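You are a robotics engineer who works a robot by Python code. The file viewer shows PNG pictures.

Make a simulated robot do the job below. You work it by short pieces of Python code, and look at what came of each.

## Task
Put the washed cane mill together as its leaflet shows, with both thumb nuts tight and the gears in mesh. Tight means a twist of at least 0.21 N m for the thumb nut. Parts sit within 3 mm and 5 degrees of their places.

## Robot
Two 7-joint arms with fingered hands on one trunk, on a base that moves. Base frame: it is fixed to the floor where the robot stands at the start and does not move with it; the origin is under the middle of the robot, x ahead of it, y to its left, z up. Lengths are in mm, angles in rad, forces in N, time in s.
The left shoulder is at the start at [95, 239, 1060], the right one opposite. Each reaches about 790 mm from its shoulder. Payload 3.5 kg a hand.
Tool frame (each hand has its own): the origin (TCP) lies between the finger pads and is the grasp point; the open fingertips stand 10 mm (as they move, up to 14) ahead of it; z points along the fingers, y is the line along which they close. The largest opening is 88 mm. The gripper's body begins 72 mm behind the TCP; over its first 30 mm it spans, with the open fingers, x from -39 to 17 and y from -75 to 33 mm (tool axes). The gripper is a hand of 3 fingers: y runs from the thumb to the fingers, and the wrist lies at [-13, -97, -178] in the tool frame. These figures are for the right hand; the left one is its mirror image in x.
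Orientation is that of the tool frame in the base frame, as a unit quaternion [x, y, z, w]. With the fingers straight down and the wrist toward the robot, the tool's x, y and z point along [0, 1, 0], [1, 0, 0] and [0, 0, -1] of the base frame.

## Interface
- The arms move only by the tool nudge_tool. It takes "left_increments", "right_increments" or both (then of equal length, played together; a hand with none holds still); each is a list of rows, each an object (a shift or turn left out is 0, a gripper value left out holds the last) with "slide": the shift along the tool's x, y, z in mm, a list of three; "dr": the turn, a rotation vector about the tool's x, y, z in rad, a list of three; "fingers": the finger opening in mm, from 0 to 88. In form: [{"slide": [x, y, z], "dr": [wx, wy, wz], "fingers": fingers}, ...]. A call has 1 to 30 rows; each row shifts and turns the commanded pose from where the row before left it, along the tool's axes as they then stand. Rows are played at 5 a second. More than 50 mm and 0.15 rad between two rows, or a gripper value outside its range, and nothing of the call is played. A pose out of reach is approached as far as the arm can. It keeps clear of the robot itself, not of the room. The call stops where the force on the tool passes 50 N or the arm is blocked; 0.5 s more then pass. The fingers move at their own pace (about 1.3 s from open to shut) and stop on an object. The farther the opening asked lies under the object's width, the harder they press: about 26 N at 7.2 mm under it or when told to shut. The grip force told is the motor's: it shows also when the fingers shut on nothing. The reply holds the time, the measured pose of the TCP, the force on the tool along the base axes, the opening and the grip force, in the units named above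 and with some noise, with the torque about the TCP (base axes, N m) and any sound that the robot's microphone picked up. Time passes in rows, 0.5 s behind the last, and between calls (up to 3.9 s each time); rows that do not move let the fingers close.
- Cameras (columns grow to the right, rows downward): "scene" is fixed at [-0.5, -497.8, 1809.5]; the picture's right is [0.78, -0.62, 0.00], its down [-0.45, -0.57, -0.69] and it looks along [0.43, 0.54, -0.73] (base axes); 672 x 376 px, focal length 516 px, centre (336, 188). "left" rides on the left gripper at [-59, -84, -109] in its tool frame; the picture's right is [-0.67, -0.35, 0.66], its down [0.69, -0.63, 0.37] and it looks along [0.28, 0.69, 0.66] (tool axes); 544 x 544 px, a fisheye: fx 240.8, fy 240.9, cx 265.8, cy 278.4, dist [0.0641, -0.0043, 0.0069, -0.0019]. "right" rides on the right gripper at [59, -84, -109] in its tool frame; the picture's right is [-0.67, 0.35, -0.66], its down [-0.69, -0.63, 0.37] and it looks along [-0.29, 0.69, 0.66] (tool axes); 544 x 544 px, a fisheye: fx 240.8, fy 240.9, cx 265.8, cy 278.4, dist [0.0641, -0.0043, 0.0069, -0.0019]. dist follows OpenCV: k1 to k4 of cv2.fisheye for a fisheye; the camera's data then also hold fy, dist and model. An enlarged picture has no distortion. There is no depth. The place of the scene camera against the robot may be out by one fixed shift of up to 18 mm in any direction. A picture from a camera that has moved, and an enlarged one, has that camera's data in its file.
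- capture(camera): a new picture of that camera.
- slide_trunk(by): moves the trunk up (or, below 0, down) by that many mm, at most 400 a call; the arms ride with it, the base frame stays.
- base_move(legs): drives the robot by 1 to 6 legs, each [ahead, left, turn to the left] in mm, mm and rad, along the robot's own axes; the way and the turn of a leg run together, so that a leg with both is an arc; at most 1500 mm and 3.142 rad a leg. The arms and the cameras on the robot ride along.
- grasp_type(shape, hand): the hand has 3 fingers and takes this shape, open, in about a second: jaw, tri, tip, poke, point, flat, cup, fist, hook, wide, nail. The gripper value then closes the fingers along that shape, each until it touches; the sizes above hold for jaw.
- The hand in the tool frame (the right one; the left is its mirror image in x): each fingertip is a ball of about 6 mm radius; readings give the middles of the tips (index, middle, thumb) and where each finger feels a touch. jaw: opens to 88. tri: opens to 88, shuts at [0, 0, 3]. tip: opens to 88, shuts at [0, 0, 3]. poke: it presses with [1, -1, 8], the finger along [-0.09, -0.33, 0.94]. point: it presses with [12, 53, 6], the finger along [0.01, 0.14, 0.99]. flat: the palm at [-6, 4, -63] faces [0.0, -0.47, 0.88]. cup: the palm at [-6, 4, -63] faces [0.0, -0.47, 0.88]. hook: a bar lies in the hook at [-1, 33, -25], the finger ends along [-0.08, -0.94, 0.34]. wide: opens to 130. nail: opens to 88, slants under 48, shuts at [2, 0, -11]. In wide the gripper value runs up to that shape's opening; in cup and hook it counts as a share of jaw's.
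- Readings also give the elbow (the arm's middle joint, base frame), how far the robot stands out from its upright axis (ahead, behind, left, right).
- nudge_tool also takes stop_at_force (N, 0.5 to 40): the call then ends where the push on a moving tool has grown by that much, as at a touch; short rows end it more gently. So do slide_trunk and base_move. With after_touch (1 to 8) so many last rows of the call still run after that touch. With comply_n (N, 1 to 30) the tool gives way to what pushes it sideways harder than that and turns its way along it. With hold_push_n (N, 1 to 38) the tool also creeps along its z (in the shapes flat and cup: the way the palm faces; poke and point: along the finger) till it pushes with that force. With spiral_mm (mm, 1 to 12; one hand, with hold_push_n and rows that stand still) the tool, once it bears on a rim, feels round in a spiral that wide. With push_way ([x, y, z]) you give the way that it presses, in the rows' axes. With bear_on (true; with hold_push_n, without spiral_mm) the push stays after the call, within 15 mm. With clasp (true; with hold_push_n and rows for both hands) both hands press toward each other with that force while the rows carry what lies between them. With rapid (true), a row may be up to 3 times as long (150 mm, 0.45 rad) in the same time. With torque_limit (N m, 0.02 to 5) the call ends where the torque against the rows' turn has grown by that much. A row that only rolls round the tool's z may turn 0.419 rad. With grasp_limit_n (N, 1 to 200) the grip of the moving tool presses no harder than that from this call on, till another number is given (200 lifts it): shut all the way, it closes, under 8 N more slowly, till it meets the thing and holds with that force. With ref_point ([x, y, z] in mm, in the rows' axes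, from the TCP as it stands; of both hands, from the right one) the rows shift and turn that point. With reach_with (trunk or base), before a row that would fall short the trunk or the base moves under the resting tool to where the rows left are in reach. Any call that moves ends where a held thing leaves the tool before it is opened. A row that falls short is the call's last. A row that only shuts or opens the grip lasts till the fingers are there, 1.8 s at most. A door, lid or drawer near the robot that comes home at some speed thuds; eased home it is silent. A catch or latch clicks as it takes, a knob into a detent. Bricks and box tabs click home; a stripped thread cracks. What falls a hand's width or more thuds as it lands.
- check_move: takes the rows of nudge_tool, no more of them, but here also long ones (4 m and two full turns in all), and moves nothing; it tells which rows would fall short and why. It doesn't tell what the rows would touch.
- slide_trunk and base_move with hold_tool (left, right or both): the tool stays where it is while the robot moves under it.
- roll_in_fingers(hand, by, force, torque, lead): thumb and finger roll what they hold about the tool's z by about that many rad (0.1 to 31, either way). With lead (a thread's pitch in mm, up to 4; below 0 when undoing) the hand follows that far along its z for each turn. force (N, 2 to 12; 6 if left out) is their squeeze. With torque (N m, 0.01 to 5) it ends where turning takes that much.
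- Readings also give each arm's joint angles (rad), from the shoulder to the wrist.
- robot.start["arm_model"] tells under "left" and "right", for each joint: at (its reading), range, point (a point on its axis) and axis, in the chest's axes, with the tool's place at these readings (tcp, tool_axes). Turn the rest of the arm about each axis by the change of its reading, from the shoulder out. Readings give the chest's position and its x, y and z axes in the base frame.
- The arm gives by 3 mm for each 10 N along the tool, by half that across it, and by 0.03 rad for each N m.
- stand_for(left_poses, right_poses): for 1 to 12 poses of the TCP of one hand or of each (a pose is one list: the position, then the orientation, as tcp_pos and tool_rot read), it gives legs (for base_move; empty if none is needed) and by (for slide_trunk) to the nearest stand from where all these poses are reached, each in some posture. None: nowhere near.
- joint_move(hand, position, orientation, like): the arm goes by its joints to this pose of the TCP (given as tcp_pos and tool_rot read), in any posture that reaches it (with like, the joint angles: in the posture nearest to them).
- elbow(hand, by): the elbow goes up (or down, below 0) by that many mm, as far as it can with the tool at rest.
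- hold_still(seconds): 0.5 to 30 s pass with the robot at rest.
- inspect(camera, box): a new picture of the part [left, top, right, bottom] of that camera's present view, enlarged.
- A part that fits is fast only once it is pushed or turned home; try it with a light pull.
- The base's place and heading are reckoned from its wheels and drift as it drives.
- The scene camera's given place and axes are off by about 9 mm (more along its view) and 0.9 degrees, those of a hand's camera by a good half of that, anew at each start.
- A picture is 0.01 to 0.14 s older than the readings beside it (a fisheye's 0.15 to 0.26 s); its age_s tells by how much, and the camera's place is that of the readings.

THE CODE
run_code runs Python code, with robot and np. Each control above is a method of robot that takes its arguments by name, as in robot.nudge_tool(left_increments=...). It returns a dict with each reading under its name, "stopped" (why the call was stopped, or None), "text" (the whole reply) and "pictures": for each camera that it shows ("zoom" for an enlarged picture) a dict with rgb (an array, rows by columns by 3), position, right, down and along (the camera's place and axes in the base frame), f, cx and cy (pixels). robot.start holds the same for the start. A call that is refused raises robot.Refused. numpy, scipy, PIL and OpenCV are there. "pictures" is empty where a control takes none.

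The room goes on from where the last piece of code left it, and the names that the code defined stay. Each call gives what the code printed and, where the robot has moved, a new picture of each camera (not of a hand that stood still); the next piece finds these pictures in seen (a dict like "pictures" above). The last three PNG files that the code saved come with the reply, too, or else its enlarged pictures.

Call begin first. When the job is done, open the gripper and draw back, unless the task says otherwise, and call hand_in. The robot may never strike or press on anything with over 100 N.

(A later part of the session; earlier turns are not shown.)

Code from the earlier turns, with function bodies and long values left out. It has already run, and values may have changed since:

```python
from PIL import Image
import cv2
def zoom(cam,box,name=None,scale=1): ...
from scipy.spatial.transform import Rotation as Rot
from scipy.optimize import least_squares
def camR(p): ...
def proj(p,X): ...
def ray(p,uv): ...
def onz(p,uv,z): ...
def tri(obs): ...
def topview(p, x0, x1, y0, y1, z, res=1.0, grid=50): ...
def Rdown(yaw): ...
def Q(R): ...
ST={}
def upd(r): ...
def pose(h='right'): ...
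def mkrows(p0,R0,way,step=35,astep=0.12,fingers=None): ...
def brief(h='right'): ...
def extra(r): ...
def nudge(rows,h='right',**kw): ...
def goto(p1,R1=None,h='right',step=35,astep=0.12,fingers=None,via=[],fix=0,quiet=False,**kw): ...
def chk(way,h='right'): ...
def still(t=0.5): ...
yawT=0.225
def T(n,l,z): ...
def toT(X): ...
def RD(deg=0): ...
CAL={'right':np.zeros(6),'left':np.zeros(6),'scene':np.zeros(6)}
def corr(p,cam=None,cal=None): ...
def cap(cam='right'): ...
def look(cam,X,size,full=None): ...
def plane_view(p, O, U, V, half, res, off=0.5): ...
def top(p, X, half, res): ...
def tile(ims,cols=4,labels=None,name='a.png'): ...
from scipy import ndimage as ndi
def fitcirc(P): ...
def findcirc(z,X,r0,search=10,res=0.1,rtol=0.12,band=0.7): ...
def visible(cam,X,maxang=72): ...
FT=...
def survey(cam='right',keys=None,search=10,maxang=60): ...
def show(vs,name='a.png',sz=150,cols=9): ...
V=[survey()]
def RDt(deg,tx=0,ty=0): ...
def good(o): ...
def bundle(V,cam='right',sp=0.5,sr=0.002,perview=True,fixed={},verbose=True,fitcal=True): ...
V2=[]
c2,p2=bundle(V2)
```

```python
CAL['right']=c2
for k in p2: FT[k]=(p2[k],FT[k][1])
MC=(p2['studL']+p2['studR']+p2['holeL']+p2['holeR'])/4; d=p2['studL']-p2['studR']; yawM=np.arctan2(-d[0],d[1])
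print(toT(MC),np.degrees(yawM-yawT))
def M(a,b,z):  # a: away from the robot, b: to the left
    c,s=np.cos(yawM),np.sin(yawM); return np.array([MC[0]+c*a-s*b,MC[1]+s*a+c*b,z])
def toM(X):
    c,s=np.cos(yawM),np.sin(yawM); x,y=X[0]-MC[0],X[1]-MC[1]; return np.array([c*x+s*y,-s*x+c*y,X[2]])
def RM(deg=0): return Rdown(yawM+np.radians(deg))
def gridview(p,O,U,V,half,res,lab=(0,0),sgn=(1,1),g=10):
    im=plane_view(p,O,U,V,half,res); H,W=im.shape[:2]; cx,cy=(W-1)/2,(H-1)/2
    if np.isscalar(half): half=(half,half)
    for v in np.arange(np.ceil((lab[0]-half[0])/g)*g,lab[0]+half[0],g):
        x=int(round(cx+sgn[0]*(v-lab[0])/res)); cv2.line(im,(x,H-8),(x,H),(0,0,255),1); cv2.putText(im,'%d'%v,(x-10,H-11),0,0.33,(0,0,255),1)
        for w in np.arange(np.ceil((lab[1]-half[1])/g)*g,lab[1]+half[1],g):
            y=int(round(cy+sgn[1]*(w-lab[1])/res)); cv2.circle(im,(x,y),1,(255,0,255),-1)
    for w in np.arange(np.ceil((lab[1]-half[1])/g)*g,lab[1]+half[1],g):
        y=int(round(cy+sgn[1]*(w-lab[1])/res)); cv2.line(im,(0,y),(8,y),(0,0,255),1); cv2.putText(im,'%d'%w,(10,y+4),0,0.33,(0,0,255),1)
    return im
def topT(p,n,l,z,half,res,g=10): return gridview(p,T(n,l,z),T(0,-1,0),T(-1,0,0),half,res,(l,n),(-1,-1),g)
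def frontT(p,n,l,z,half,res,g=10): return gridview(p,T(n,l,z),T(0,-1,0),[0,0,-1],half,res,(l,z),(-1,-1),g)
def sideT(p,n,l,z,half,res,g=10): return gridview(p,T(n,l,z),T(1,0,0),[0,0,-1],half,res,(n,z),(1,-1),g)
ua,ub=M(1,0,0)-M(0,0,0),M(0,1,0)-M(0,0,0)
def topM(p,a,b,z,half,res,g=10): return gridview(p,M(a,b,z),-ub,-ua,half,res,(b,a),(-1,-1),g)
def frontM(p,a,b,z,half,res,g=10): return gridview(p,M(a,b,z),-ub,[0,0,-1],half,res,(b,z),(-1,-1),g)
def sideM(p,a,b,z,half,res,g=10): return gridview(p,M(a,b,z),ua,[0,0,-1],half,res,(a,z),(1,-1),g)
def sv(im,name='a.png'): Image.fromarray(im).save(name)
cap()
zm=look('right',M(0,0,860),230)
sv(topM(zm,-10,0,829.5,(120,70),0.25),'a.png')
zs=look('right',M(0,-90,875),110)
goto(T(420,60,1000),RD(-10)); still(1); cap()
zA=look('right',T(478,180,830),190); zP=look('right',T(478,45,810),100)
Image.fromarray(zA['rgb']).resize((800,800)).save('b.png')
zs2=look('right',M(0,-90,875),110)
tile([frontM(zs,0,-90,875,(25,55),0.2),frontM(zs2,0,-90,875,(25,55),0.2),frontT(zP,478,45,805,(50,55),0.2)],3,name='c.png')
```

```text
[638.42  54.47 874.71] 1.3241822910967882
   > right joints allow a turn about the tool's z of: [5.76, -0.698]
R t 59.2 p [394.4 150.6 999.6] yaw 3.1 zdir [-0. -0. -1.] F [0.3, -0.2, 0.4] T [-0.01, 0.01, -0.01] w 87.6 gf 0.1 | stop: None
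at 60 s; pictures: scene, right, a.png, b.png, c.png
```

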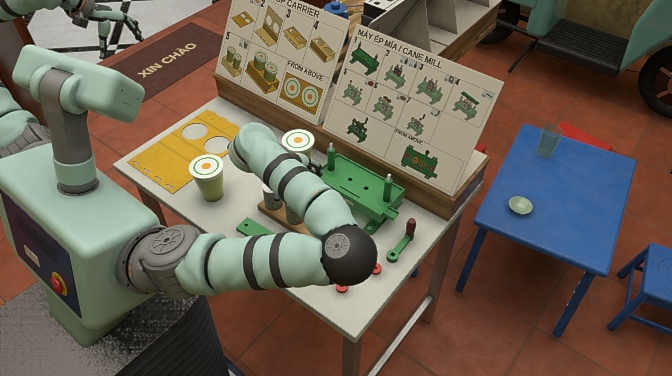

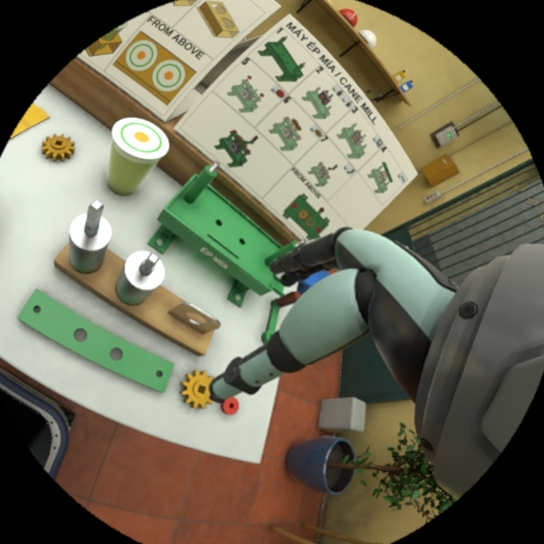

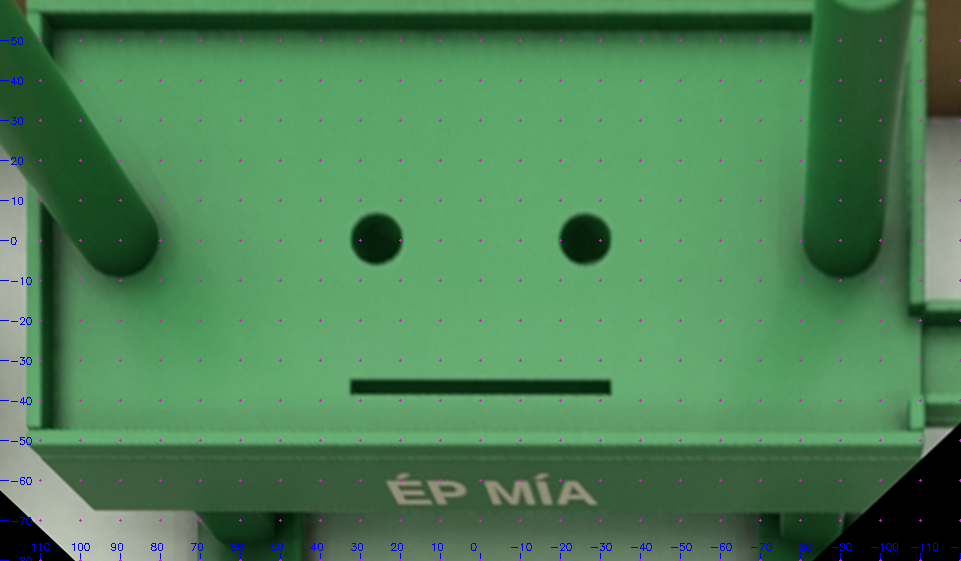

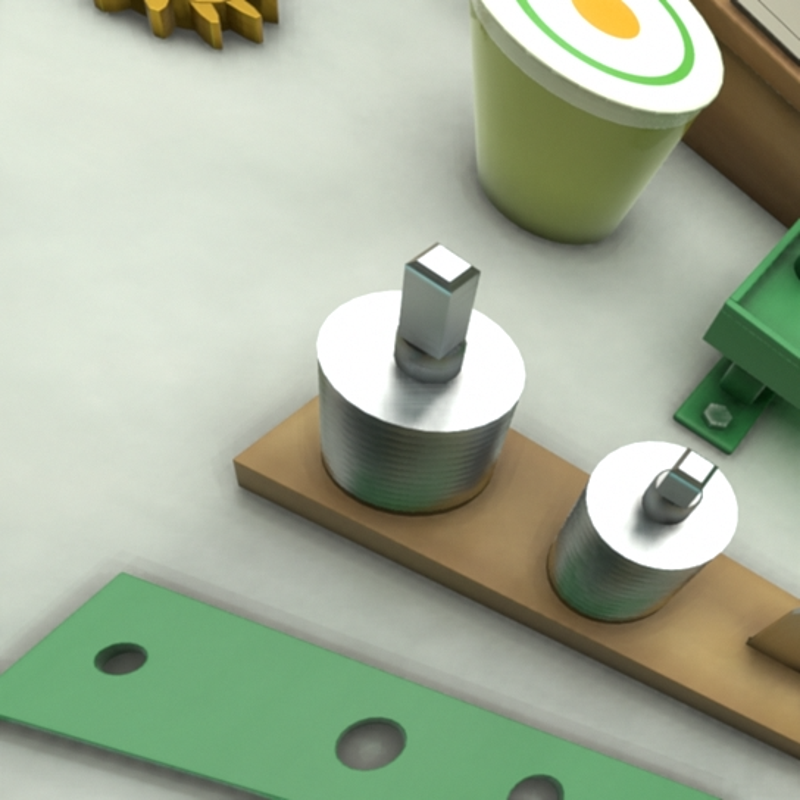

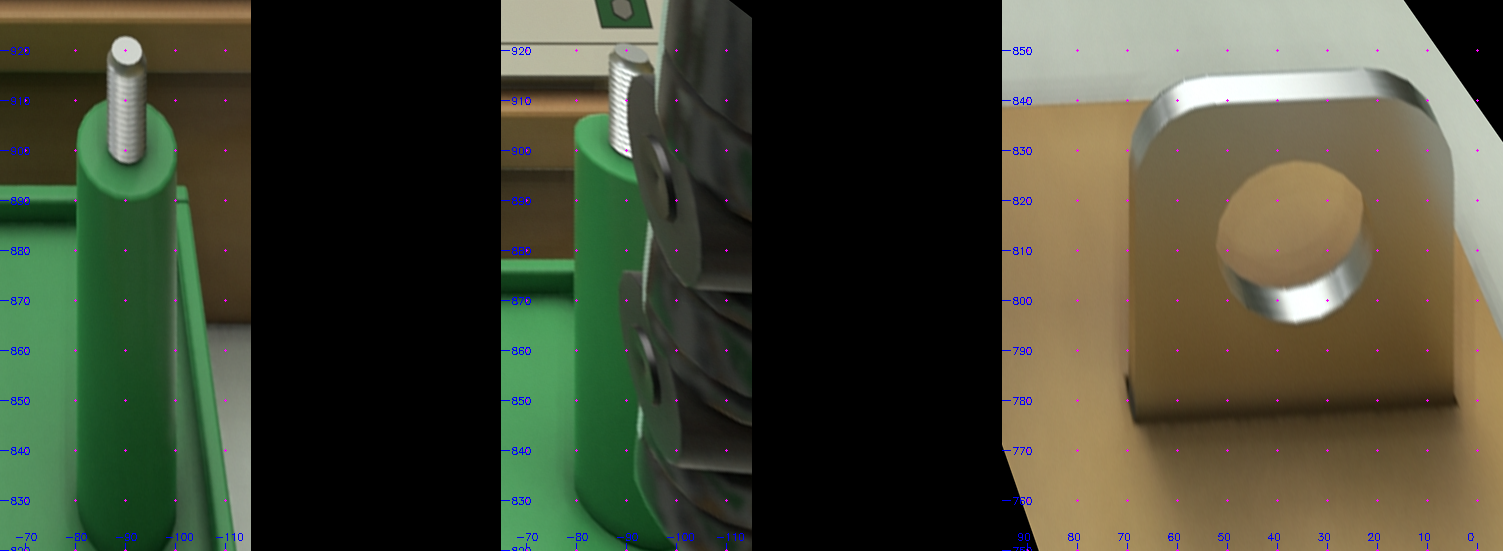

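```python
k=544/800
for nm,uv in (('long',(420*k,360*k)),('short',(662*k,506*k))): print(nm,toT(onz(zA,uv,848)))
FT['rolL']=(onz(zA,(420*k,360*k),848),24.5); FT['rolS']=(onz(zA,(662*k,506*k),848),24.5)
def pnp(vs,cam='right',sp=0.8,sr=0.0015,verbose=True):
    # small rigid correction of this view, from known features
    obs=[o for k,o in vs.items() if k in MAP and good(o)]
    z=obs[0]['z']; P=z['position']; D=np.array([ray(o['z'],o['uv']) for o in obs]); X=np.array([MAP[o['k']] for o in obs])
    def res(e):
        d=Rot.from_rotvec(e[3:]).apply(D); w=X-(P+e[:3]); r=w-d*(w*d).sum(1)[:,None]
        return np.r_[r.ravel()/0.05,e[:3]/sp,e[3:]/sr]
    s=least_squares(res,np.zeros(6),loss='soft_l1',f_scale=3)
    if verbose: print('pnp',[o['k'] for o in obs],s.x[:3],s.x[3:]*1000,'rms %.3f'%(np.sqrt((s.fun[:-6]**2).mean()*3)*0.05))
    return s.x
def adj(p,e):
    q=dict(p); R=Rot.from_rotvec(e[3:]).as_matrix()
    q['position']=p['position']+e[:3]
    for k in('right','down','along'): q[k]=R@p[k]
    return q
MAP=dict(p2)
V3=[];ZZ=[]
for ps in [None,(440,150,1000,0),(480,-20,990,0)]:
    if ps: goto(T(*ps[:3]),RD(ps[3]),quiet=True); still(1)
    v=survey(search=8,maxang=66); e=pnp(v); V3.append(v)
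    ZZ.append({k:adj(look('right',X,s),e) for k,X,s in (('L',FT['rolL'][0]+[0,0,0],130),('S',FT['rolS'][0]-[0,0,10],120),('P',T(478,37,810),100)) if visible('right',X,75)})
    for k in('rolL','rolS'):
        if k in v: v[k]['za']=adj(v[k]['z'],e); print(k,v[k]['r'],v[k]['inl'])
for k in('rolL','rolS'):
    X,rr=tri([(v[k]['za'],v[k]['uv']) for v in V3 if k in v]); print(k,toT(X),rr); FT[k]=(X,24.5)
show([{k:v[k] for k in('rolL','rolS') if k in v} for v in V3],sz=200,cols=6)
```

```text
long [474.75 210.1  848.  ]
short [476.36 131.18 848.  ]
pnp ['nutA', 'barR', 'holeL', 'holeR', 'cup1', 'barM1', 'barM2', 'barL'] [0.06 0.72 0.04] [-0.58 -0.16 -0.06] rms 0.033
rolL 24.340342875425478 0.9
rolS 24.32271395947813 0.9333333333333333
   > right joints allow a turn about the tool's z of: [5.585, -0.873]
pnp ['nutA', 'nutB', 'barR', 'holeL', 'holeR', 'studL', 'cup1', 'gear1', 'crank', 'barM2', 'barL'] [-0.75  0.42 -0.59] [-0.55 -0.29  0.46] rms 0.039
rolL 24.41497193349253 0.9444444444444444
rolS 24.41954313929994 0.9333333333333333
   > right joints allow a turn about the tool's z of: [6.109, -0.349]
pnp ['nutA', 'barR', 'holeL', 'holeR', 'studR', 'studL', 'cup1', 'gear1', 'barM1'] [-0.98  1.13  0.48] [-0.93 -0.4   1.26] rms 0.032
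rolL 24.363738284732072 0.9222222222222223
rolS 24.346680450211377 0.9666666666666667
rolL [474.49 208.06 851.88] [0.0, 0.0, 0.0]
rolS [476.24 130.92 851.9 ] [0.0, 0.0, 0.0]
at 66 s; pictures: scene, right, a.png
```

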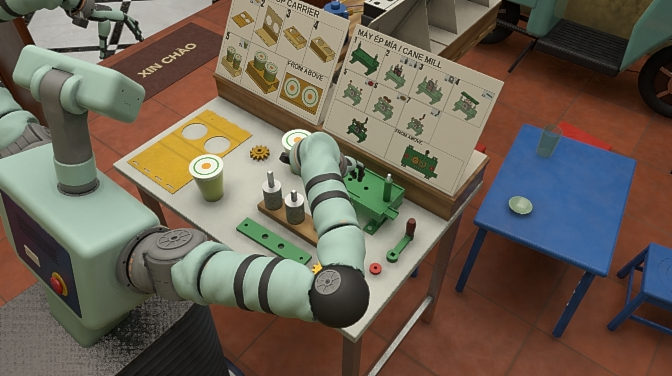

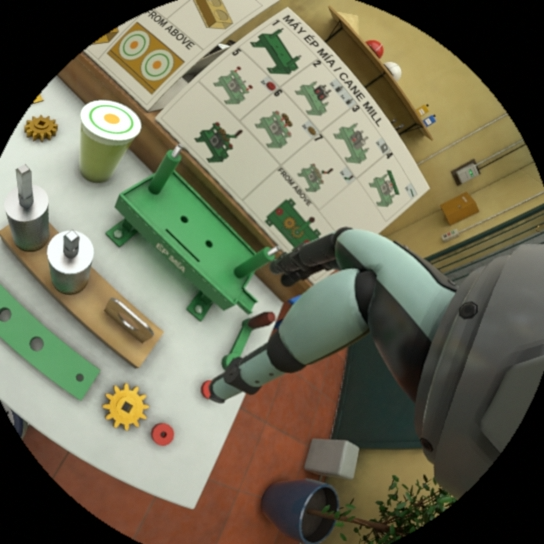

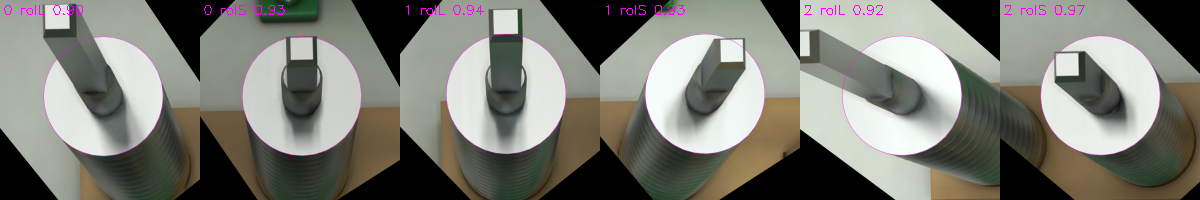

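```python
tile([frontT(ZZ[0]['L'],474.5,208.06,845,(35,85),0.25),frontT(ZZ[0]['S'],476.24,130.92,845,(35,85),0.25),frontT(ZZ[2]['L'],474.5,208.06,845,(35,85),0.25),frontT(ZZ[2]['S'],476.24,130.92,845,(35,85),0.25)],4,name='a.png')
tile([topT(ZZ[i]['P'],478,37,842,(42,15),0.15) for i in range(3) if 'P' in ZZ[i]]+[topT(ZZ[i]['P'],478,37,781,(42,15),0.15) for i in range(3) if 'P' in ZZ[i]],2,name='b.png')
print([list(z) for z in ZZ])
```

```text
[['L', 'S', 'P'], ['L', 'S', 'P'], ['L', 'S', 'P']]
at 66 s; pictures: a.png, b.png
```

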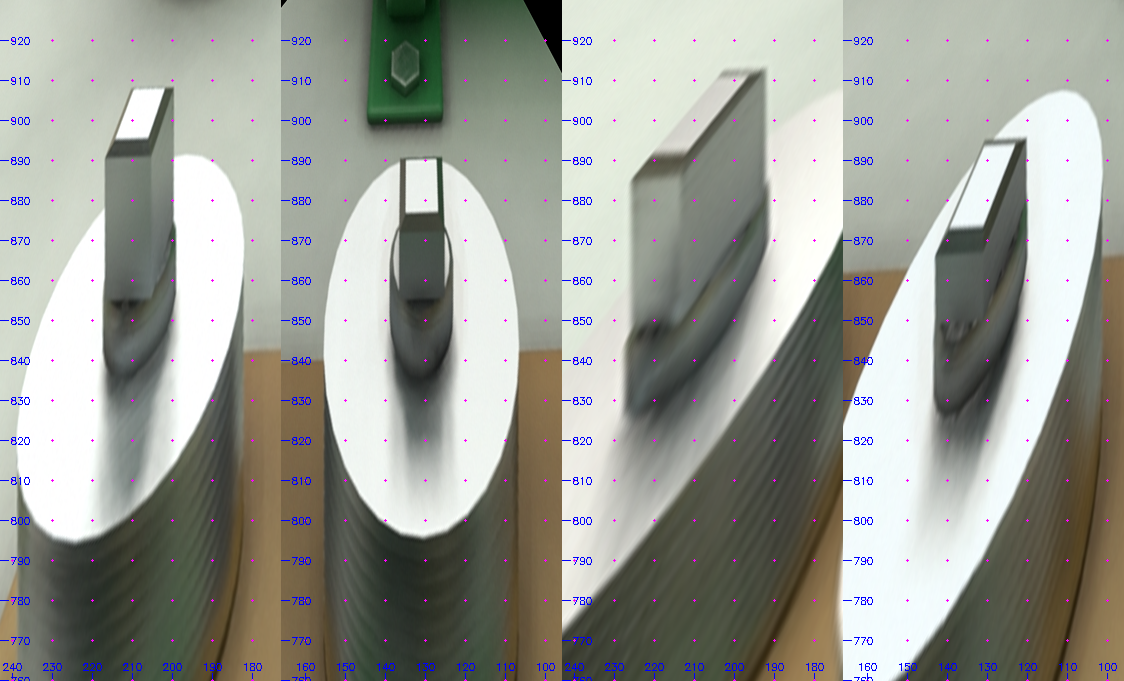

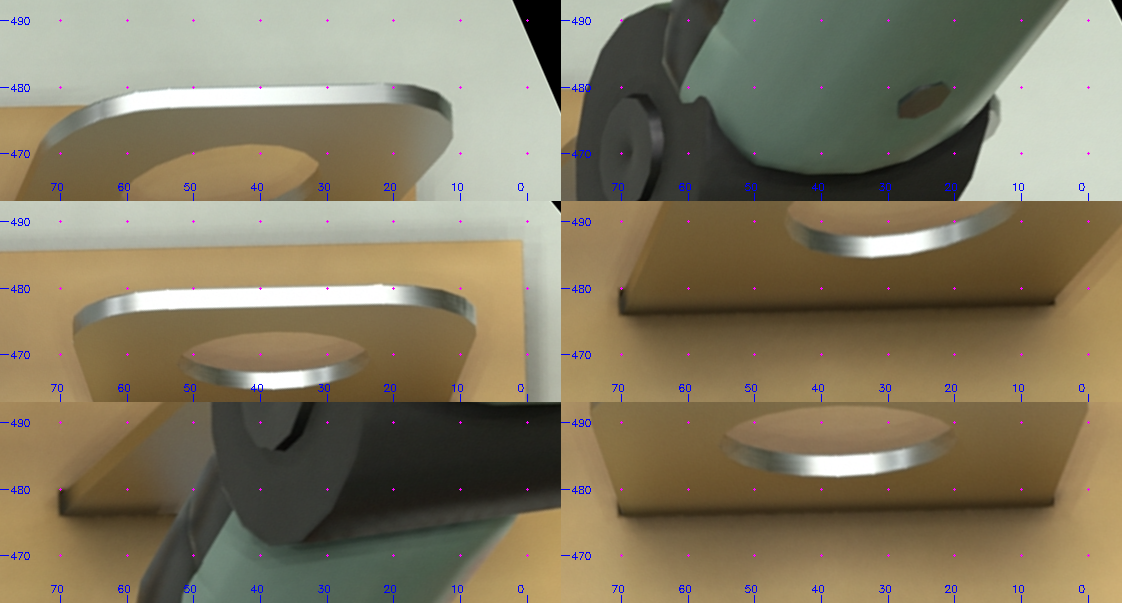

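```python
MAP['rolL']=FT['rolL'][0];MAP['rolS']=FT['rolS'][0]
_extra=extra
def extra(r):
    std=('time_s','left_','right_','trunk travel','robot x','stands out','chest ','right joints allow','left joints allow')
    for l in r['text'].split('\n'):
        if not l.startswith(std) or 'touch' in l: print('   >',l)
def err(p1,R1,h='right'):
    p,R=pose(h); return toT(p-p1), Rot.from_matrix(R@R1.T).as_rotvec()*1000
tgt=MAP['rolL']+[0,0,90]+ub*2
goto(tgt,RM(0),via=[(T(474,200,990),RM(0))]); still(0.5); print(*err(tgt,RM(0)))
for i in range(3):
    goto(tgt,RM(0),quiet=True); print(*err(tgt,RM(0))); still(0.5); print('   ',*err(tgt,RM(0)))
for i in range(2):
    nudge([{'slide':[0,0,0]}]); print('zero',*err(tgt,RM(0)))
for s in ([0.5,0,0],[0.5,0,0],[-0.5,0,0],[-0.5,0,0],[0,0.5,0],[0,-0.5,0]):
    nudge([{'slide':s}]); print(s,*err(tgt,RM(0)))
```

```text
R t 68.8 p [413.9 307.9 945.1] yaw 14.4 zdir [-0. -0. -1.] F [-0.5, 0.3, 0.0] T [0.02, 0.0, 0.01] w 87.6 gf 0.1 | stop: None
[-2.4  -2.34  3.02] [-3.16  2.46  2.88]
[ 0.38  0.41 -1.48] [-3.16  2.46  2.88]
    [ 0.72  0.54 -1.98] [-3.16  2.46  2.88]
[-0.33  0.47  2.12] [ 4.73 -3.68 -4.31]
    [0.01 0.59 1.72] [ 4.73 -3.68 -4.31]
[-0.92 -0.32 -2.78] [-6.31  4.91  2.88]
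    [-0.84 -0.44 -2.78] [-5.96  2.11  2.88]
zero [-0.84 -0.44 -2.78] [-5.96  2.11  2.88]
zero [-0.84 -0.44 -2.78] [-5.96  2.11  2.88]
[0.5, 0, 0] [-1.43  1.03 -1.38] [-5.96  2.11  2.88]
[0.5, 0, 0] [-1.35  0.91 -1.48] [-5.96  2.11  2.88]
[-0.5, 0, 0] [-0.16  1.66 -0.78] [-5.96  2.11  2.88]
[-0.5, 0, 0] [-0.25  1.68 -0.68] [-5.96  2.11  2.88]
[0, 0.5, 0] [-0.93  1.42 -0.58] [-5.96  2.11  2.88]
[0, -0.5, 0] [-0.2   1.46 -0.28] [-5.96  2.11  2.88]
at 76 s; pictures: scene, right
```

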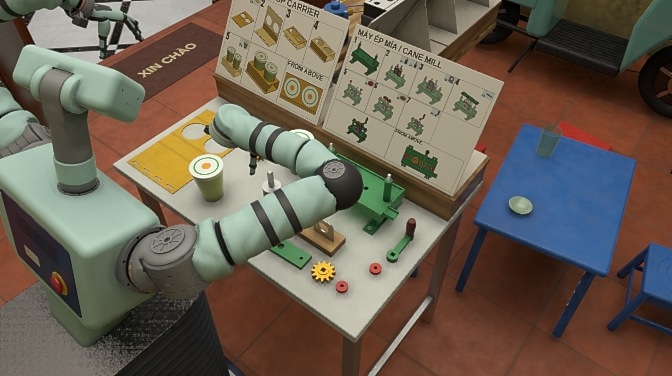

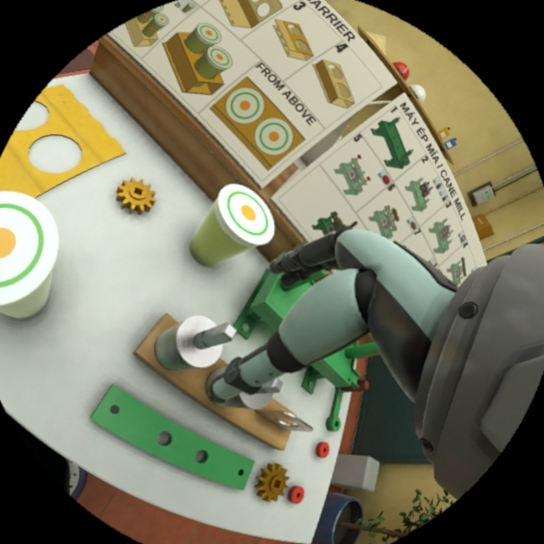

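```python
CMD={'right':pose('right'),'left':pose('left')}
def nudge(rows,h='right',**kw):
    r=upd(robot.nudge_tool(**{h+'_increments':rows},**kw)); extra(r)
    if r['stopped'] or any(k in kw for k in('hold_push_n','comply_n','ref_point')):
        CMD[h]=pose(h)
    else:
        p,R=CMD[h]; p=p.copy()
        for row in rows:
            p=p+R@np.array(row.get('slide',[0,0,0]),float); R=R@Rot.from_rotvec(row.get('dr',[0,0,0])).as_matrix()
        CMD[h]=(p,R)
    return r
def trim(h='right',g=0.5,n=3,tol=0.6,atol=0.004):
    for i in range(n):
        p,R=pose(h); pc,Rc=CMD[h]
        dp=pc-p; rv=Rot.from_matrix(R.T@Rc).as_rotvec()
        if np.linalg.norm(dp)<tol and np.linalg.norm(rv)<atol: break
        assert np.linalg.norm(dp)<12 and np.linalg.norm(rv)<0.1,(dp,rv)
        r=upd(robot.nudge_tool(**{h+'_increments':[{'slide':[float(v) for v in g*Rc.T@dp],'dr':[float(v) for v in g*rv]},{'slide':[0,0,0]}]}))
        if r['stopped']: print(r['stopped']); break
def goto(p1,R1=None,h='right',step=35,astep=0.12,fingers=None,via=[],fix=0,quiet=False,**kw):
    p0,R0=CMD[h]
    if R1 is None: R1=R0
    rows=mkrows(p0,R0,list(via)+[(p1,R1)],step,astep,fingers)
    while rows:
        r=nudge(rows[:30],h,**kw); rows=rows[30:]
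        if r['stopped']: break
    if fix and not r['stopped']: still(0.5); trim(h,n=fix)
    if not quiet: brief(h)
    return r
def brief(h='right'):
    p,R=pose(h)
    yaw=np.degrees(np.arctan2(R[1,1],R[0,1])-yawM)
    print(h[0].upper(),'t',ST['time_s'],'T',toT(p),'M',toM(p)[:2],'yawM %.1f'%yaw,'tilt',np.round(R[:2,2]*1000),'F',ST[h+'_ft_force'],'Tq',ST[h+'_torque'],'w',ST[h+'_grip_width'],'gf',ST[h+'_finger_force'],'| stop:',ST['stopped'])
def move(d,h='right',**kw): return goto(CMD[h][0]+np.array(d,float),None,h,**kw)
def grip(w,h='right',**kw):
    r=nudge([{'fingers':w}],h,**kw); brief(h); return r
gp=MAP['rolL']+ub*2
goto(gp+[0,0,30],RM(0),fingers=75,step=20,fix=2)
goto(gp+[0,0,-6],RM(0),step=10,fix=2,stop_at_force=5)
print(ST['right_fingertips'],toT(gp))
still(0.5);cap();z=look('right',gp,150);sv(z['rgb'])
cap('scene');z=look('scene',gp+[0,0,20],200);sv(z['rgb'],'b.png')
```

```text
R t 78.6 T [475.74 209.54 881.2 ] M [-159.05  158.79] yawM 0.2 tilt [0. 0.] F [-0.5, 0.3, 0.2] Tq [0.03, 0.03, 0.0] w 74.2 gf 0.0 | stop: None
R t 82.5 T [474.17 210.31 845.7 ] M [-160.6  159.6] yawM -0.1 tilt [1. 2.] F [-0.1, 0.7, 0.7] Tq [-0.01, -0.04, 0.0] w 74.2 gf 0.1 | stop: None
[[4.8, 42.6, 2.6], [-8.5, 44.2, 3.4], [-0.1, -44.5, 1.7]] [474.45 210.06 851.88]
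at 83 s; pictures: scene, right, a.png, b.png
```

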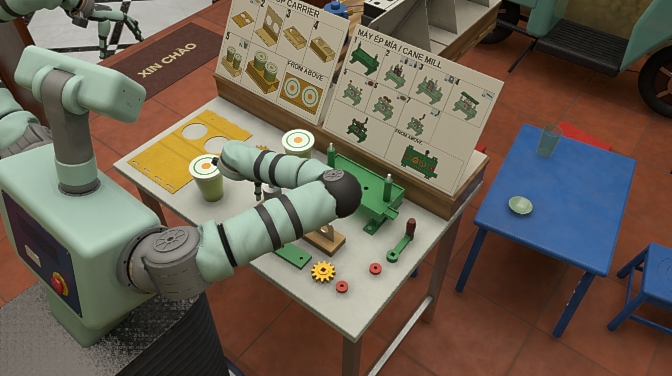

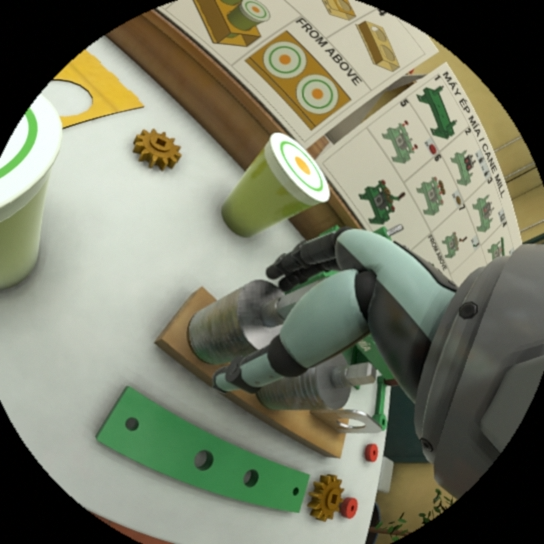

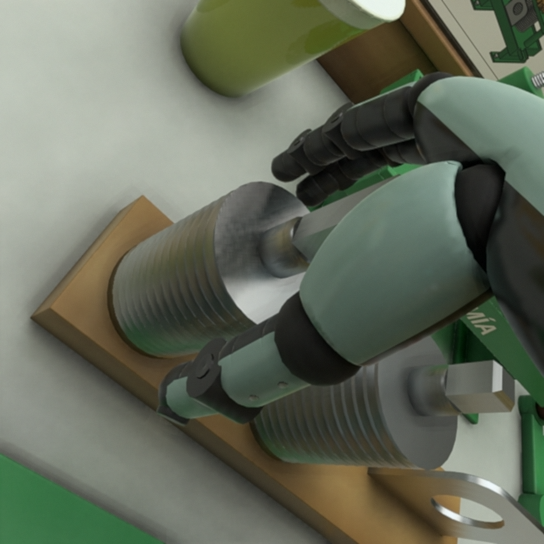

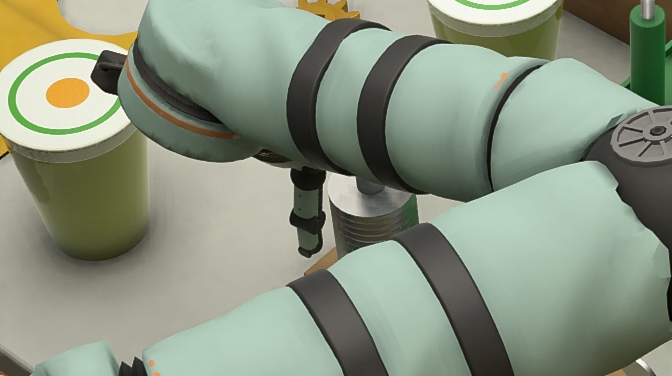

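```python
r=grip(54)
r=grip(0,grasp_limit_n=7)
still(1); print(ST['text'])
cap();z=look('right',gp,150);sv(z['rgb'])
```

```text
R t 84.3 T [474.15 210.21 846.2 ] M [-160.62  159.5 ] yawM -0.1 tilt [1. 2.] F [0.3, -0.1, 0.8] Tq [0.04, 0.02, -0.01] w 53.0 gf 0.0 | stop: None
   > right_touch: [[5.1, 24.5, 2.7], [-9.4, 24.3, 3.3], [-0.9, -21.9, 2.4]]
R t 85.5 T [475.4  209.82 844.9 ] M [-159.39  159.08] yawM -0.2 tilt [1. 2.] F [2.2, 0.6, 0.0] Tq [0.04, 0.03, -0.02] w 42.5 gf 7.4 | stop: None
time_s: 86.5
left_tcp_pos: [246.5, 629.7, 1159.9]
left_tool_rot: [0.621, 0.784, -0.001, 0.0]
left_ft_force: [0.4, 1.3, 0.5]
left_mean force: [0.23, 0.05, 0.12]
left_torque: [-0.01, -0.03, -0.02]
left_grip_width: 87.7
left_finger_force: 0.0
left_shape: jaw
left_fingertips: [[-4.5, 49.0, 2.0], [9.2, 50.0, 2.8], [0.3, -49.5, 0.6]]
left_joint angles: [0.691, 2.103, 0.386, 2.101, 2.555, -1.787, 1.391]
left_elbow: [-70.9, 767.4, 1222.5]
right_tcp_pos: [416.5, 310.6, 844.8]
right_tool_rot: [0.615, 0.788, 0.001, 0.0]
right_ft_force: [2.4, 1.0, -0.3]
right_mean force: [2.23, 0.68, -0.07]
right_torque: [0.01, 0.01, -0.02]
right_grip_width: 42.5
right_finger_force: 6.9
right_shape: jaw
right_fingertips: [[4.5, 27.5, 2.8], [-9.2, 29.4, 3.0], [0.5, -27.0, 2.0]]
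right_touch: [[5.2, 24.0, 2.7], [-8.9, 24.1, 2.9], [0.9, -22.5, 2.4]]
right_joint angles: [1.765, 0.887, -1.543, 2.215, -2.812, 1.716, -1.841]
right_elbow: [391.1, 3.0, 1103.2]
trunk travel left (down, up): [-150.0, 305.0]
robot x, y, heading: [-61.2, 267.1, 0.229]
stands out: [532.0, 259.0, 570.0, 419.0]
chest position: [-15.5, 274.6, 1067.0]
chest axes: [[0.9443, 0.2197, -0.2452], [-0.2268, 0.9739, -0.0009], [0.2386, 0.0564, 0.9695]]
at 87 s; pictures: scene, right, a.png
```

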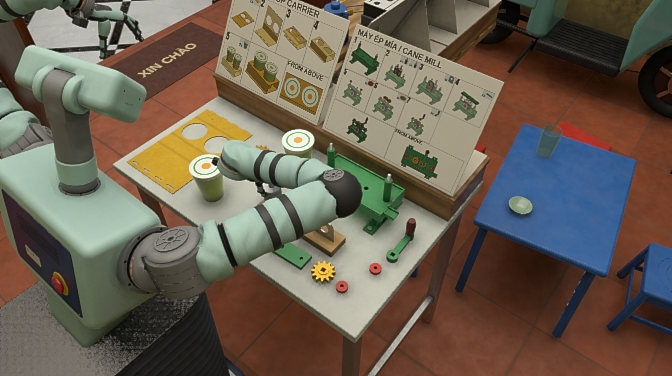

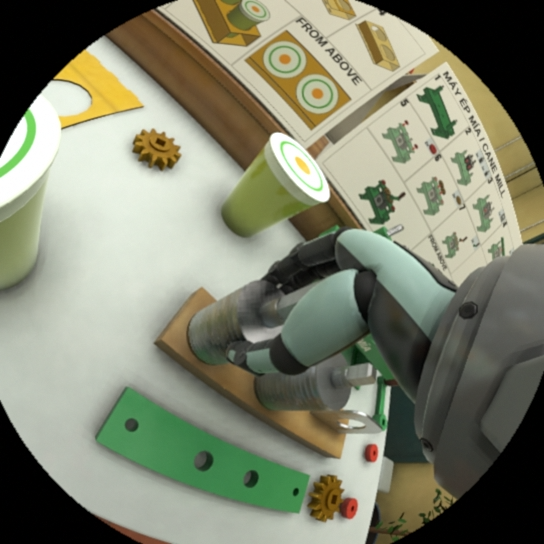

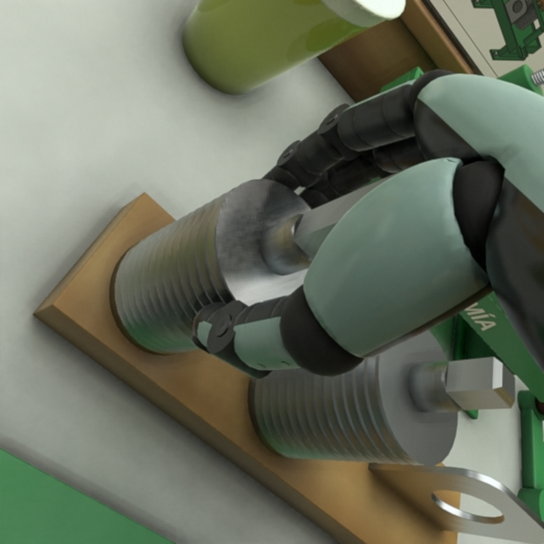

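```python
r=grip(0,grasp_limit_n=20)
still(0.5); brief()
move([0,0,8],step=3,stop_at_force=20)
move([0,0,22],step=6)
still(1); brief(); print(ST['right_mean force'],ST.get('right_touch'))
cap();z=look('right',gp,150);sv(z['rgb'])
cap('scene');z=look('scene',gp+[0,0,-20],140);sv(z['rgb'],'b.png')
```

```text
> right_touch: [[4.6, 24.0, 2.7], [-8.8, 25.3, 3.4], [-0.9, -22.2, 3.2]]
R t 87.2 T [475.25 210.06 845.  ] M [-159.53  159.33] yawM -0.1 tilt [1. 2.] F [2.2, 1.9, 0.4] Tq [0.01, 0.01, 0.02] w 40.1 gf 20.6 | stop: None
R t 87.7 T [475.22 209.97 844.9 ] M [-159.56  159.23] yawM -0.1 tilt [1. 2.] F [1.6, 1.1, -0.3] Tq [0.02, 0.03, 0.04] w 38.8 gf 19.7 | stop: None
   > right_touch: [[4.0, 23.8, 3.2], [-7.8, 23.9, 2.5], [-0.1, -22.8, 2.8]]
R t 88.6 T [474.91 208.6  849.4 ] M [-159.9   157.87] yawM -0.1 tilt [1. 2.] F [-0.2, -0.3, -10.3] Tq [-0.05, 0.02, 0.01] w 37.9 gf 20.1 | stop: None
   > right_touch: [[3.7, 23.9, 2.7], [-9.3, 24.3, 4.1], [-0.3, -23.4, 3.1]]
R t 89.9 T [474.24 209.27 876.2 ] M [-160.55  158.55] yawM -0.2 tilt [1. 2.] F [-0.1, -0.2, -10.0] Tq [0.01, 0.0, 0.01] w 37.1 gf 19.9 | stop: None
R t 90.9 T [475.25 208.73 875.1 ] M [-159.56  157.99] yawM -0.1 tilt [1. 2.] F [-0.4, 0.1, -10.2] Tq [0.02, 0.08, 0.0] w 37.1 gf 19.8 | stop: None
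[0.19, 0.04, -10.09] [[4.1, 24.1, 2.7], [-8.8, 23.8, 3.6], [0.0, -23.4, 3.4]]
at 91 s; pictures: scene, right, a.png, b.png
```

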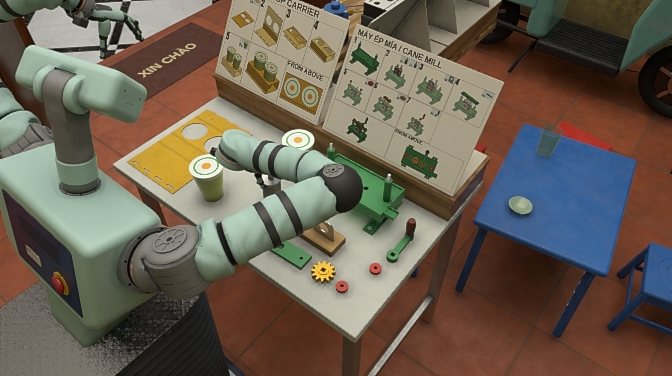

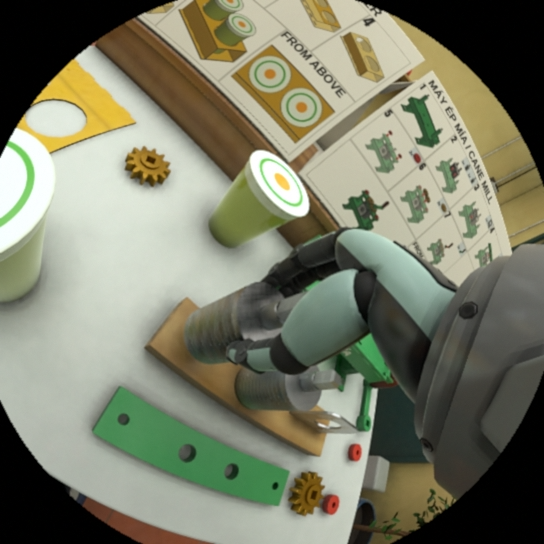

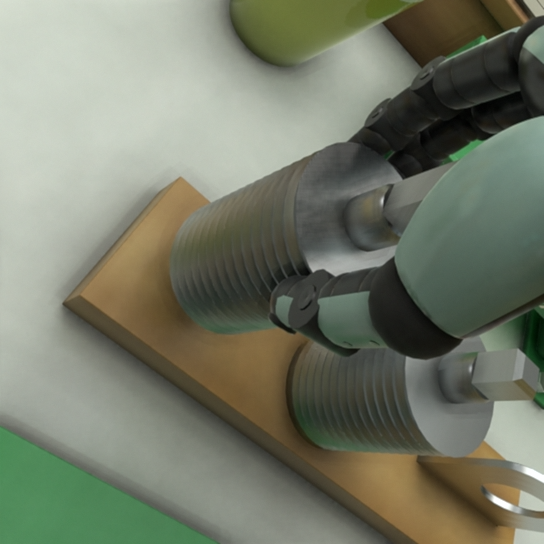

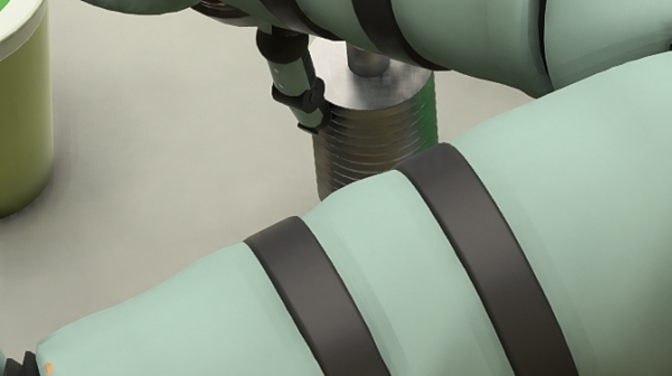

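```python
def edgefit(views,model,x0,sig,bands=(12,6,4,3),draw=None,minc=1.5,verbose=True):
    # model(x,cam)-> list of polylines (N x 3, base frame). views: pinhole pictures
    x=np.array(x0,float); sig=np.array(sig,float); G=[]
    for z in views:
        f=cv2.GaussianBlur(z['rgb'].astype(np.float32),(0,0),1.0)
        G.append((cv2.Sobel(f,cv2.CV_32F,1,0)/8,cv2.Sobel(f,cv2.CV_32F,0,1)/8))
    for band in bands:
        tg=[]; xr=x.copy()
        for z,(gx,gy) in zip(views,G):
            pls=model(x,z,xr); uv=[proj(z,p)-0.5 for p in pls]
            t=np.concatenate([np.gradient(u,axis=0) for u in uv]); u=np.concatenate(uv)
            t/=np.linalg.norm(t,axis=1)[:,None]+1e-9; n=np.c_[-t[:,1],t[:,0]]
            s=np.arange(-band,band+.01,0.25); xs=u[:,0,None]+n[:,0,None]*s; ys=u[:,1,None]+n[:,1,None]*s
            g=np.sqrt(sum((ndi.map_coordinates(gx[...,c],[ys,xs],order=1)*n[:,0,None]+ndi.map_coordinates(gy[...,c],[ys,xs],order=1)*n[:,1,None])**2 for c in range(3)))
            g2=g*np.exp(-s**2/(2*band**2)); j=g2.argmax(1); ok=(j>0)&(j<len(s)-1)&(g[np.arange(len(u)),j]>minc)
            tg.append((u+n*s[j][:,None],n,ok))
        def res(v):
            out=[]
            for z,(q,n,ok) in zip(views,tg):
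                u=proj(z,np.concatenate(model(v,z,xr)))-0.5; out.append((((u-q)*n).sum(1))[ok])
            return np.concatenate(out+[(v-np.array(x0))/sig])
        s=least_squares(res,x,loss='cauchy',f_scale=max(0.6,band/5),x_scale=sig); x=s.x
    rr=s.fun[:-len(x)]; sd=np.sqrt(np.diag(np.linalg.pinv(s.jac.T@s.jac)))
    if verbose: print('fit',np.round(x,3),'sd',np.round(sd,2),'inl %d/%d'%((abs(rr)<1).sum(),sum(len(t[2]) for t in tg)))
    if draw: tile([overlay(z,model(x,z,x)) for z in views],len(views),name=draw)
    return x
def overlay(z,pls,k=1.5,col=(255,0,255)):
    im=cv2.resize(z['rgb'],None,fx=k,fy=k,interpolation=cv2.INTER_CUBIC)
    for p in pls:
        for u in proj(z,p)*k-0.5:
            if abs(u).max()<5000: cv2.circle(im,(int(u[0]*16),int(u[1]*16)),14,col,-1,cv2.LINE_AA,4)
    return im
def partpose(x,tool):
    # x: position in the tool frame, tilt (deg) about tool x,y, spin (deg, ccw from above); part z is up = -tool z
    p,R=tool; Rp=R@Rot.from_rotvec(np.radians([x[3],x[4],0])).as_matrix()@np.array([[0,1,0],[1,0,0],[0,0,-1.]])
    if len(x)>5: Rp=Rp@Rot.from_rotvec([0,0,np.radians(x[5])]).as_matrix()
    return p+R@np.array(x[:3]),Rp
def arc(r,h,a0=0,a1=2*np.pi,n=60,c=(0,0)):
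    t=np.linspace(a0,a1,n); return np.c_[c[0]+r*np.cos(t),c[1]+r*np.sin(t),np.full(n,h)]
def seg(a,b,n=30): return np.linspace(np.array(a,float),np.array(b,float),n)
def cyl(c,r,h0,h1,topc=True,n=60):
    a=np.arctan2(c[1],c[0]); d=np.arccos(min(1,r/np.hypot(c[0],c[1]))); o=[arc(r,h0,a-d,a+d,n)]
    if topc: o.append(arc(r,h1,n=int(n*1.5)))
    for s in(-1,1): o.append(seg([r*np.cos(a+s*d),r*np.sin(a+s*d),h0],[r*np.cos(a+s*d),r*np.sin(a+s*d),h1],max(5,int((h1-h0)*0.7))))
    return o
def mroller(x,z,xr):
    P,R=partpose(x,z['tool']); Pr,Rr=partpose(xr,z['tool']); c=Rr.T@(z['position']-Pr)
    return [P+p@R.T for p in cyl(c,23.95,-70,0)+cyl(c,8,0,13,False,15)[1:]]
r=grip(0,grasp_limit_n=200); still(1); brief()
def rollerfit(x0=[-2,0.5,-6.5,0,0],draw='a.png'):
    cap(); p,R=pose(); z=look('right',p+R[:,2]*25,115)
    return edgefit([z],mroller,x0,[3,3,3,3,3],draw=draw)
xL=rollerfit()
still(3); xL=rollerfit(xL)
```

```text
> right_touch: [[4.2, 23.6, 3.4], [-9.2, 23.8, 3.8], [-2.0, -23.4, 3.2]]
R t 92.0 T [475.56 208.76 875.3 ] M [-159.24  158.02] yawM -0.2 tilt [1. 2.] F [0.1, -0.6, -11.0] Tq [-0.01, -0.01, -0.02] w 34.9 gf 25.6 | stop: None
R t 93.0 T [475.56 208.76 875.3 ] M [-159.24  158.02] yawM -0.1 tilt [1. 2.] F [0.9, 0.6, -9.9] Tq [0.03, 0.02, 0.02] w 34.9 gf 26.0 | stop: None
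fit [-2.96 -1.59 -6.04 -0.06  2.38] sd [0.07 0.15 0.2  0.09 0.06] inl 195/266
fit [-3.13 -1.67 -6.16 -0.06  2.17] sd [0.08 0.15 0.19 0.1  0.06] inl 191/266
at 96 s; pictures: scene, a.png
```

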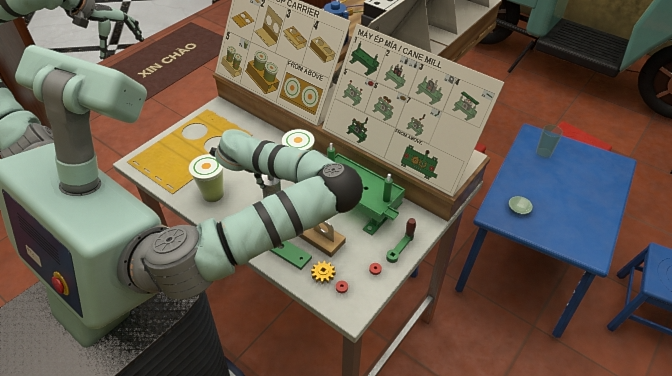

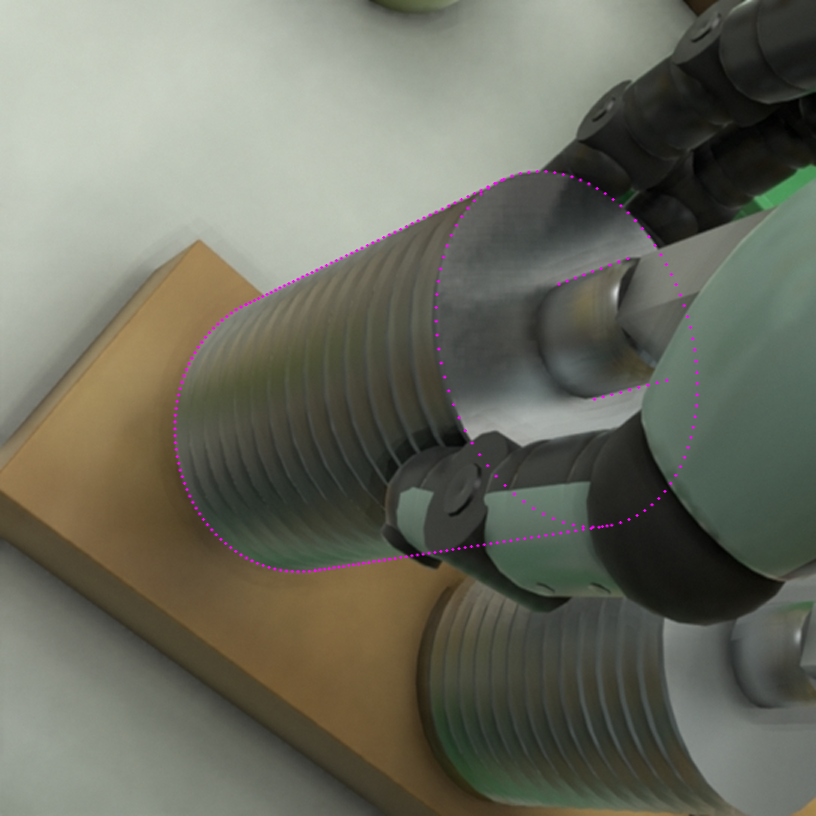

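```python
def mstand(X):
    def m(x,z,xr):
        P=X+np.array([x[0],x[1],x[2]]); c=z['position']-X
        return [P+p for p in cyl(c,x[3],-x[4],0)]
    return m
xx=edgefit([ZZ[0]['S'],ZZ[2]['S']],mstand(MAP['rolS']),[0,0,0,24,70],[1,1,1,1,5],draw='a.png')
xx=edgefit([ZZ[0]['L'],ZZ[1]['L']],mstand(MAP['rolL']),[0,0,0,24,70],[1,1,1,1,5])
```

```text
fit [ 0.12  0.05 -0.34 23.98 70.16] sd [0.05 0.03 0.13 0.02 0.19] inl 440/496
Traceback (most recent call last):
  File "code23", line 8, in <module>
    xx=edgefit([ZZ[0]['L'],ZZ[1]['L']],mstand(MAP['rolL']),[0,0,0,24,70],[1,1,1,1,5])
  File "code22", line 23, in edgefit
    s=least_squares(res,x,loss='cauchy',f_scale=max(0.6,band/5),x_scale=sig); x=s.x
  File "code22", line 21, in res
    u=proj(z,np.concatenate(model(v,z,xr)))-0.5; out.append((((u-q)*n).sum(1))[ok])
                                                               ~^~
ValueError: operands could not be broadcast together with shapes (246,2) (248,2)
at 96 s; pictures: a.png
```

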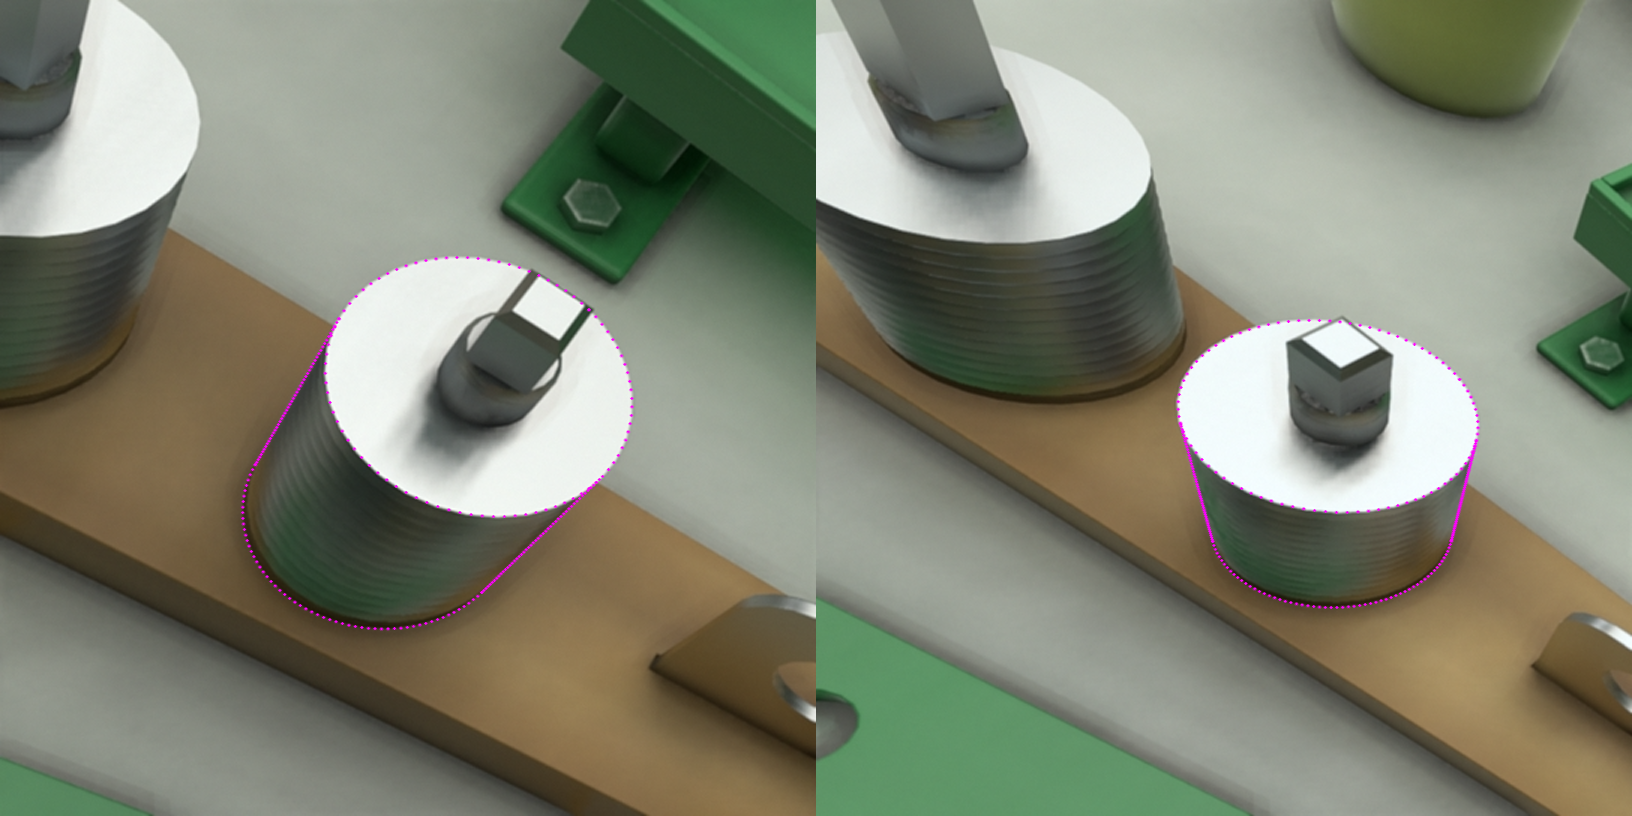

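```python
def cyl(c,r,h0,h1,topc=True,n=60):
    a=np.arctan2(c[1],c[0]); d=np.arccos(min(1,r/np.hypot(c[0],c[1]))); o=[arc(r,h0,a-d,a+d,n)]
    if topc: o.append(arc(r,h1,n=int(n*1.5)))
    for s in(-1,1): o.append(seg([r*np.cos(a+s*d),r*np.sin(a+s*d),h0],[r*np.cos(a+s*d),r*np.sin(a+s*d),h1],int(n*0.7)))
    return o
p=CMD['right'][0]
way=[([p[0],p[1],990],RM(0)),(M(-110,-26,990),RM(0)),(M(0,-24,975),RM(0)),(M(0,-24,935),RM(0))]
r=chk(way)
goto(*way[-1],via=way[:-1],step=18,fix=1)
still(1)
xL=rollerfit(xL)
v=survey(keys=['holeL','holeR','studL','studR','cup1','rolS','rolL','nutB','crank','barR','barM1'][:6]+['nutB','crank','barR','barM1'],search=5,maxang=72)
print({k:round(o['inl'],2) for k,o in v.items()}); e=pnp(v)
show([v],'b.png',sz=130,cols=10)
```

```text
every row is in reach
right fingertips at the last pose, as now bent (base frame): [[638.0, 184.0, 932.0], [643.0, 171.0, 931.0], [589.0, 167.0, 932.0]]
   > heard: thud
   > stopped in row 22 (right hand): the held thing left the tool; the commanded pose is now the measured one
R t 100.7 T [555.37  28.1  989.6 ] M [-83.63 -24.44] yawM -0.2 tilt [4. 5.] F [-0.6, 0.1, -0.2] Tq [-0.04, 0.01, -0.01] w 12.2 gf 0.0 | stop: stopped in row 22 (right hand): the held thing left the tool; the commanded pose is now the measured one
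fit [-4.28 -1.2  -2.38 -1.92  1.61] sd [0.19 0.2  0.31 0.13 0.18] inl 58/254
{'holeL': np.float64(1.0), 'holeR': np.float64(1.0), 'studL': np.float64(1.0), 'studR': np.float64(0.43), 'cup1': np.float64(1.0), 'rolS': np.float64(1.0), 'nutB': np.float64(0.77), 'crank': np.float64(0.98), 'barR': np.float64(1.0), 'barM1': np.float64(0.98)}
pnp ['holeL', 'holeR', 'studL', 'cup1', 'rolS', 'nutB', 'crank', 'barR', 'barM1'] [0.16 0.69 0.15] [-0.57 -1.41 -1.  ] rms 0.021
at 102 s; pictures: scene, right, a.png, b.png
```

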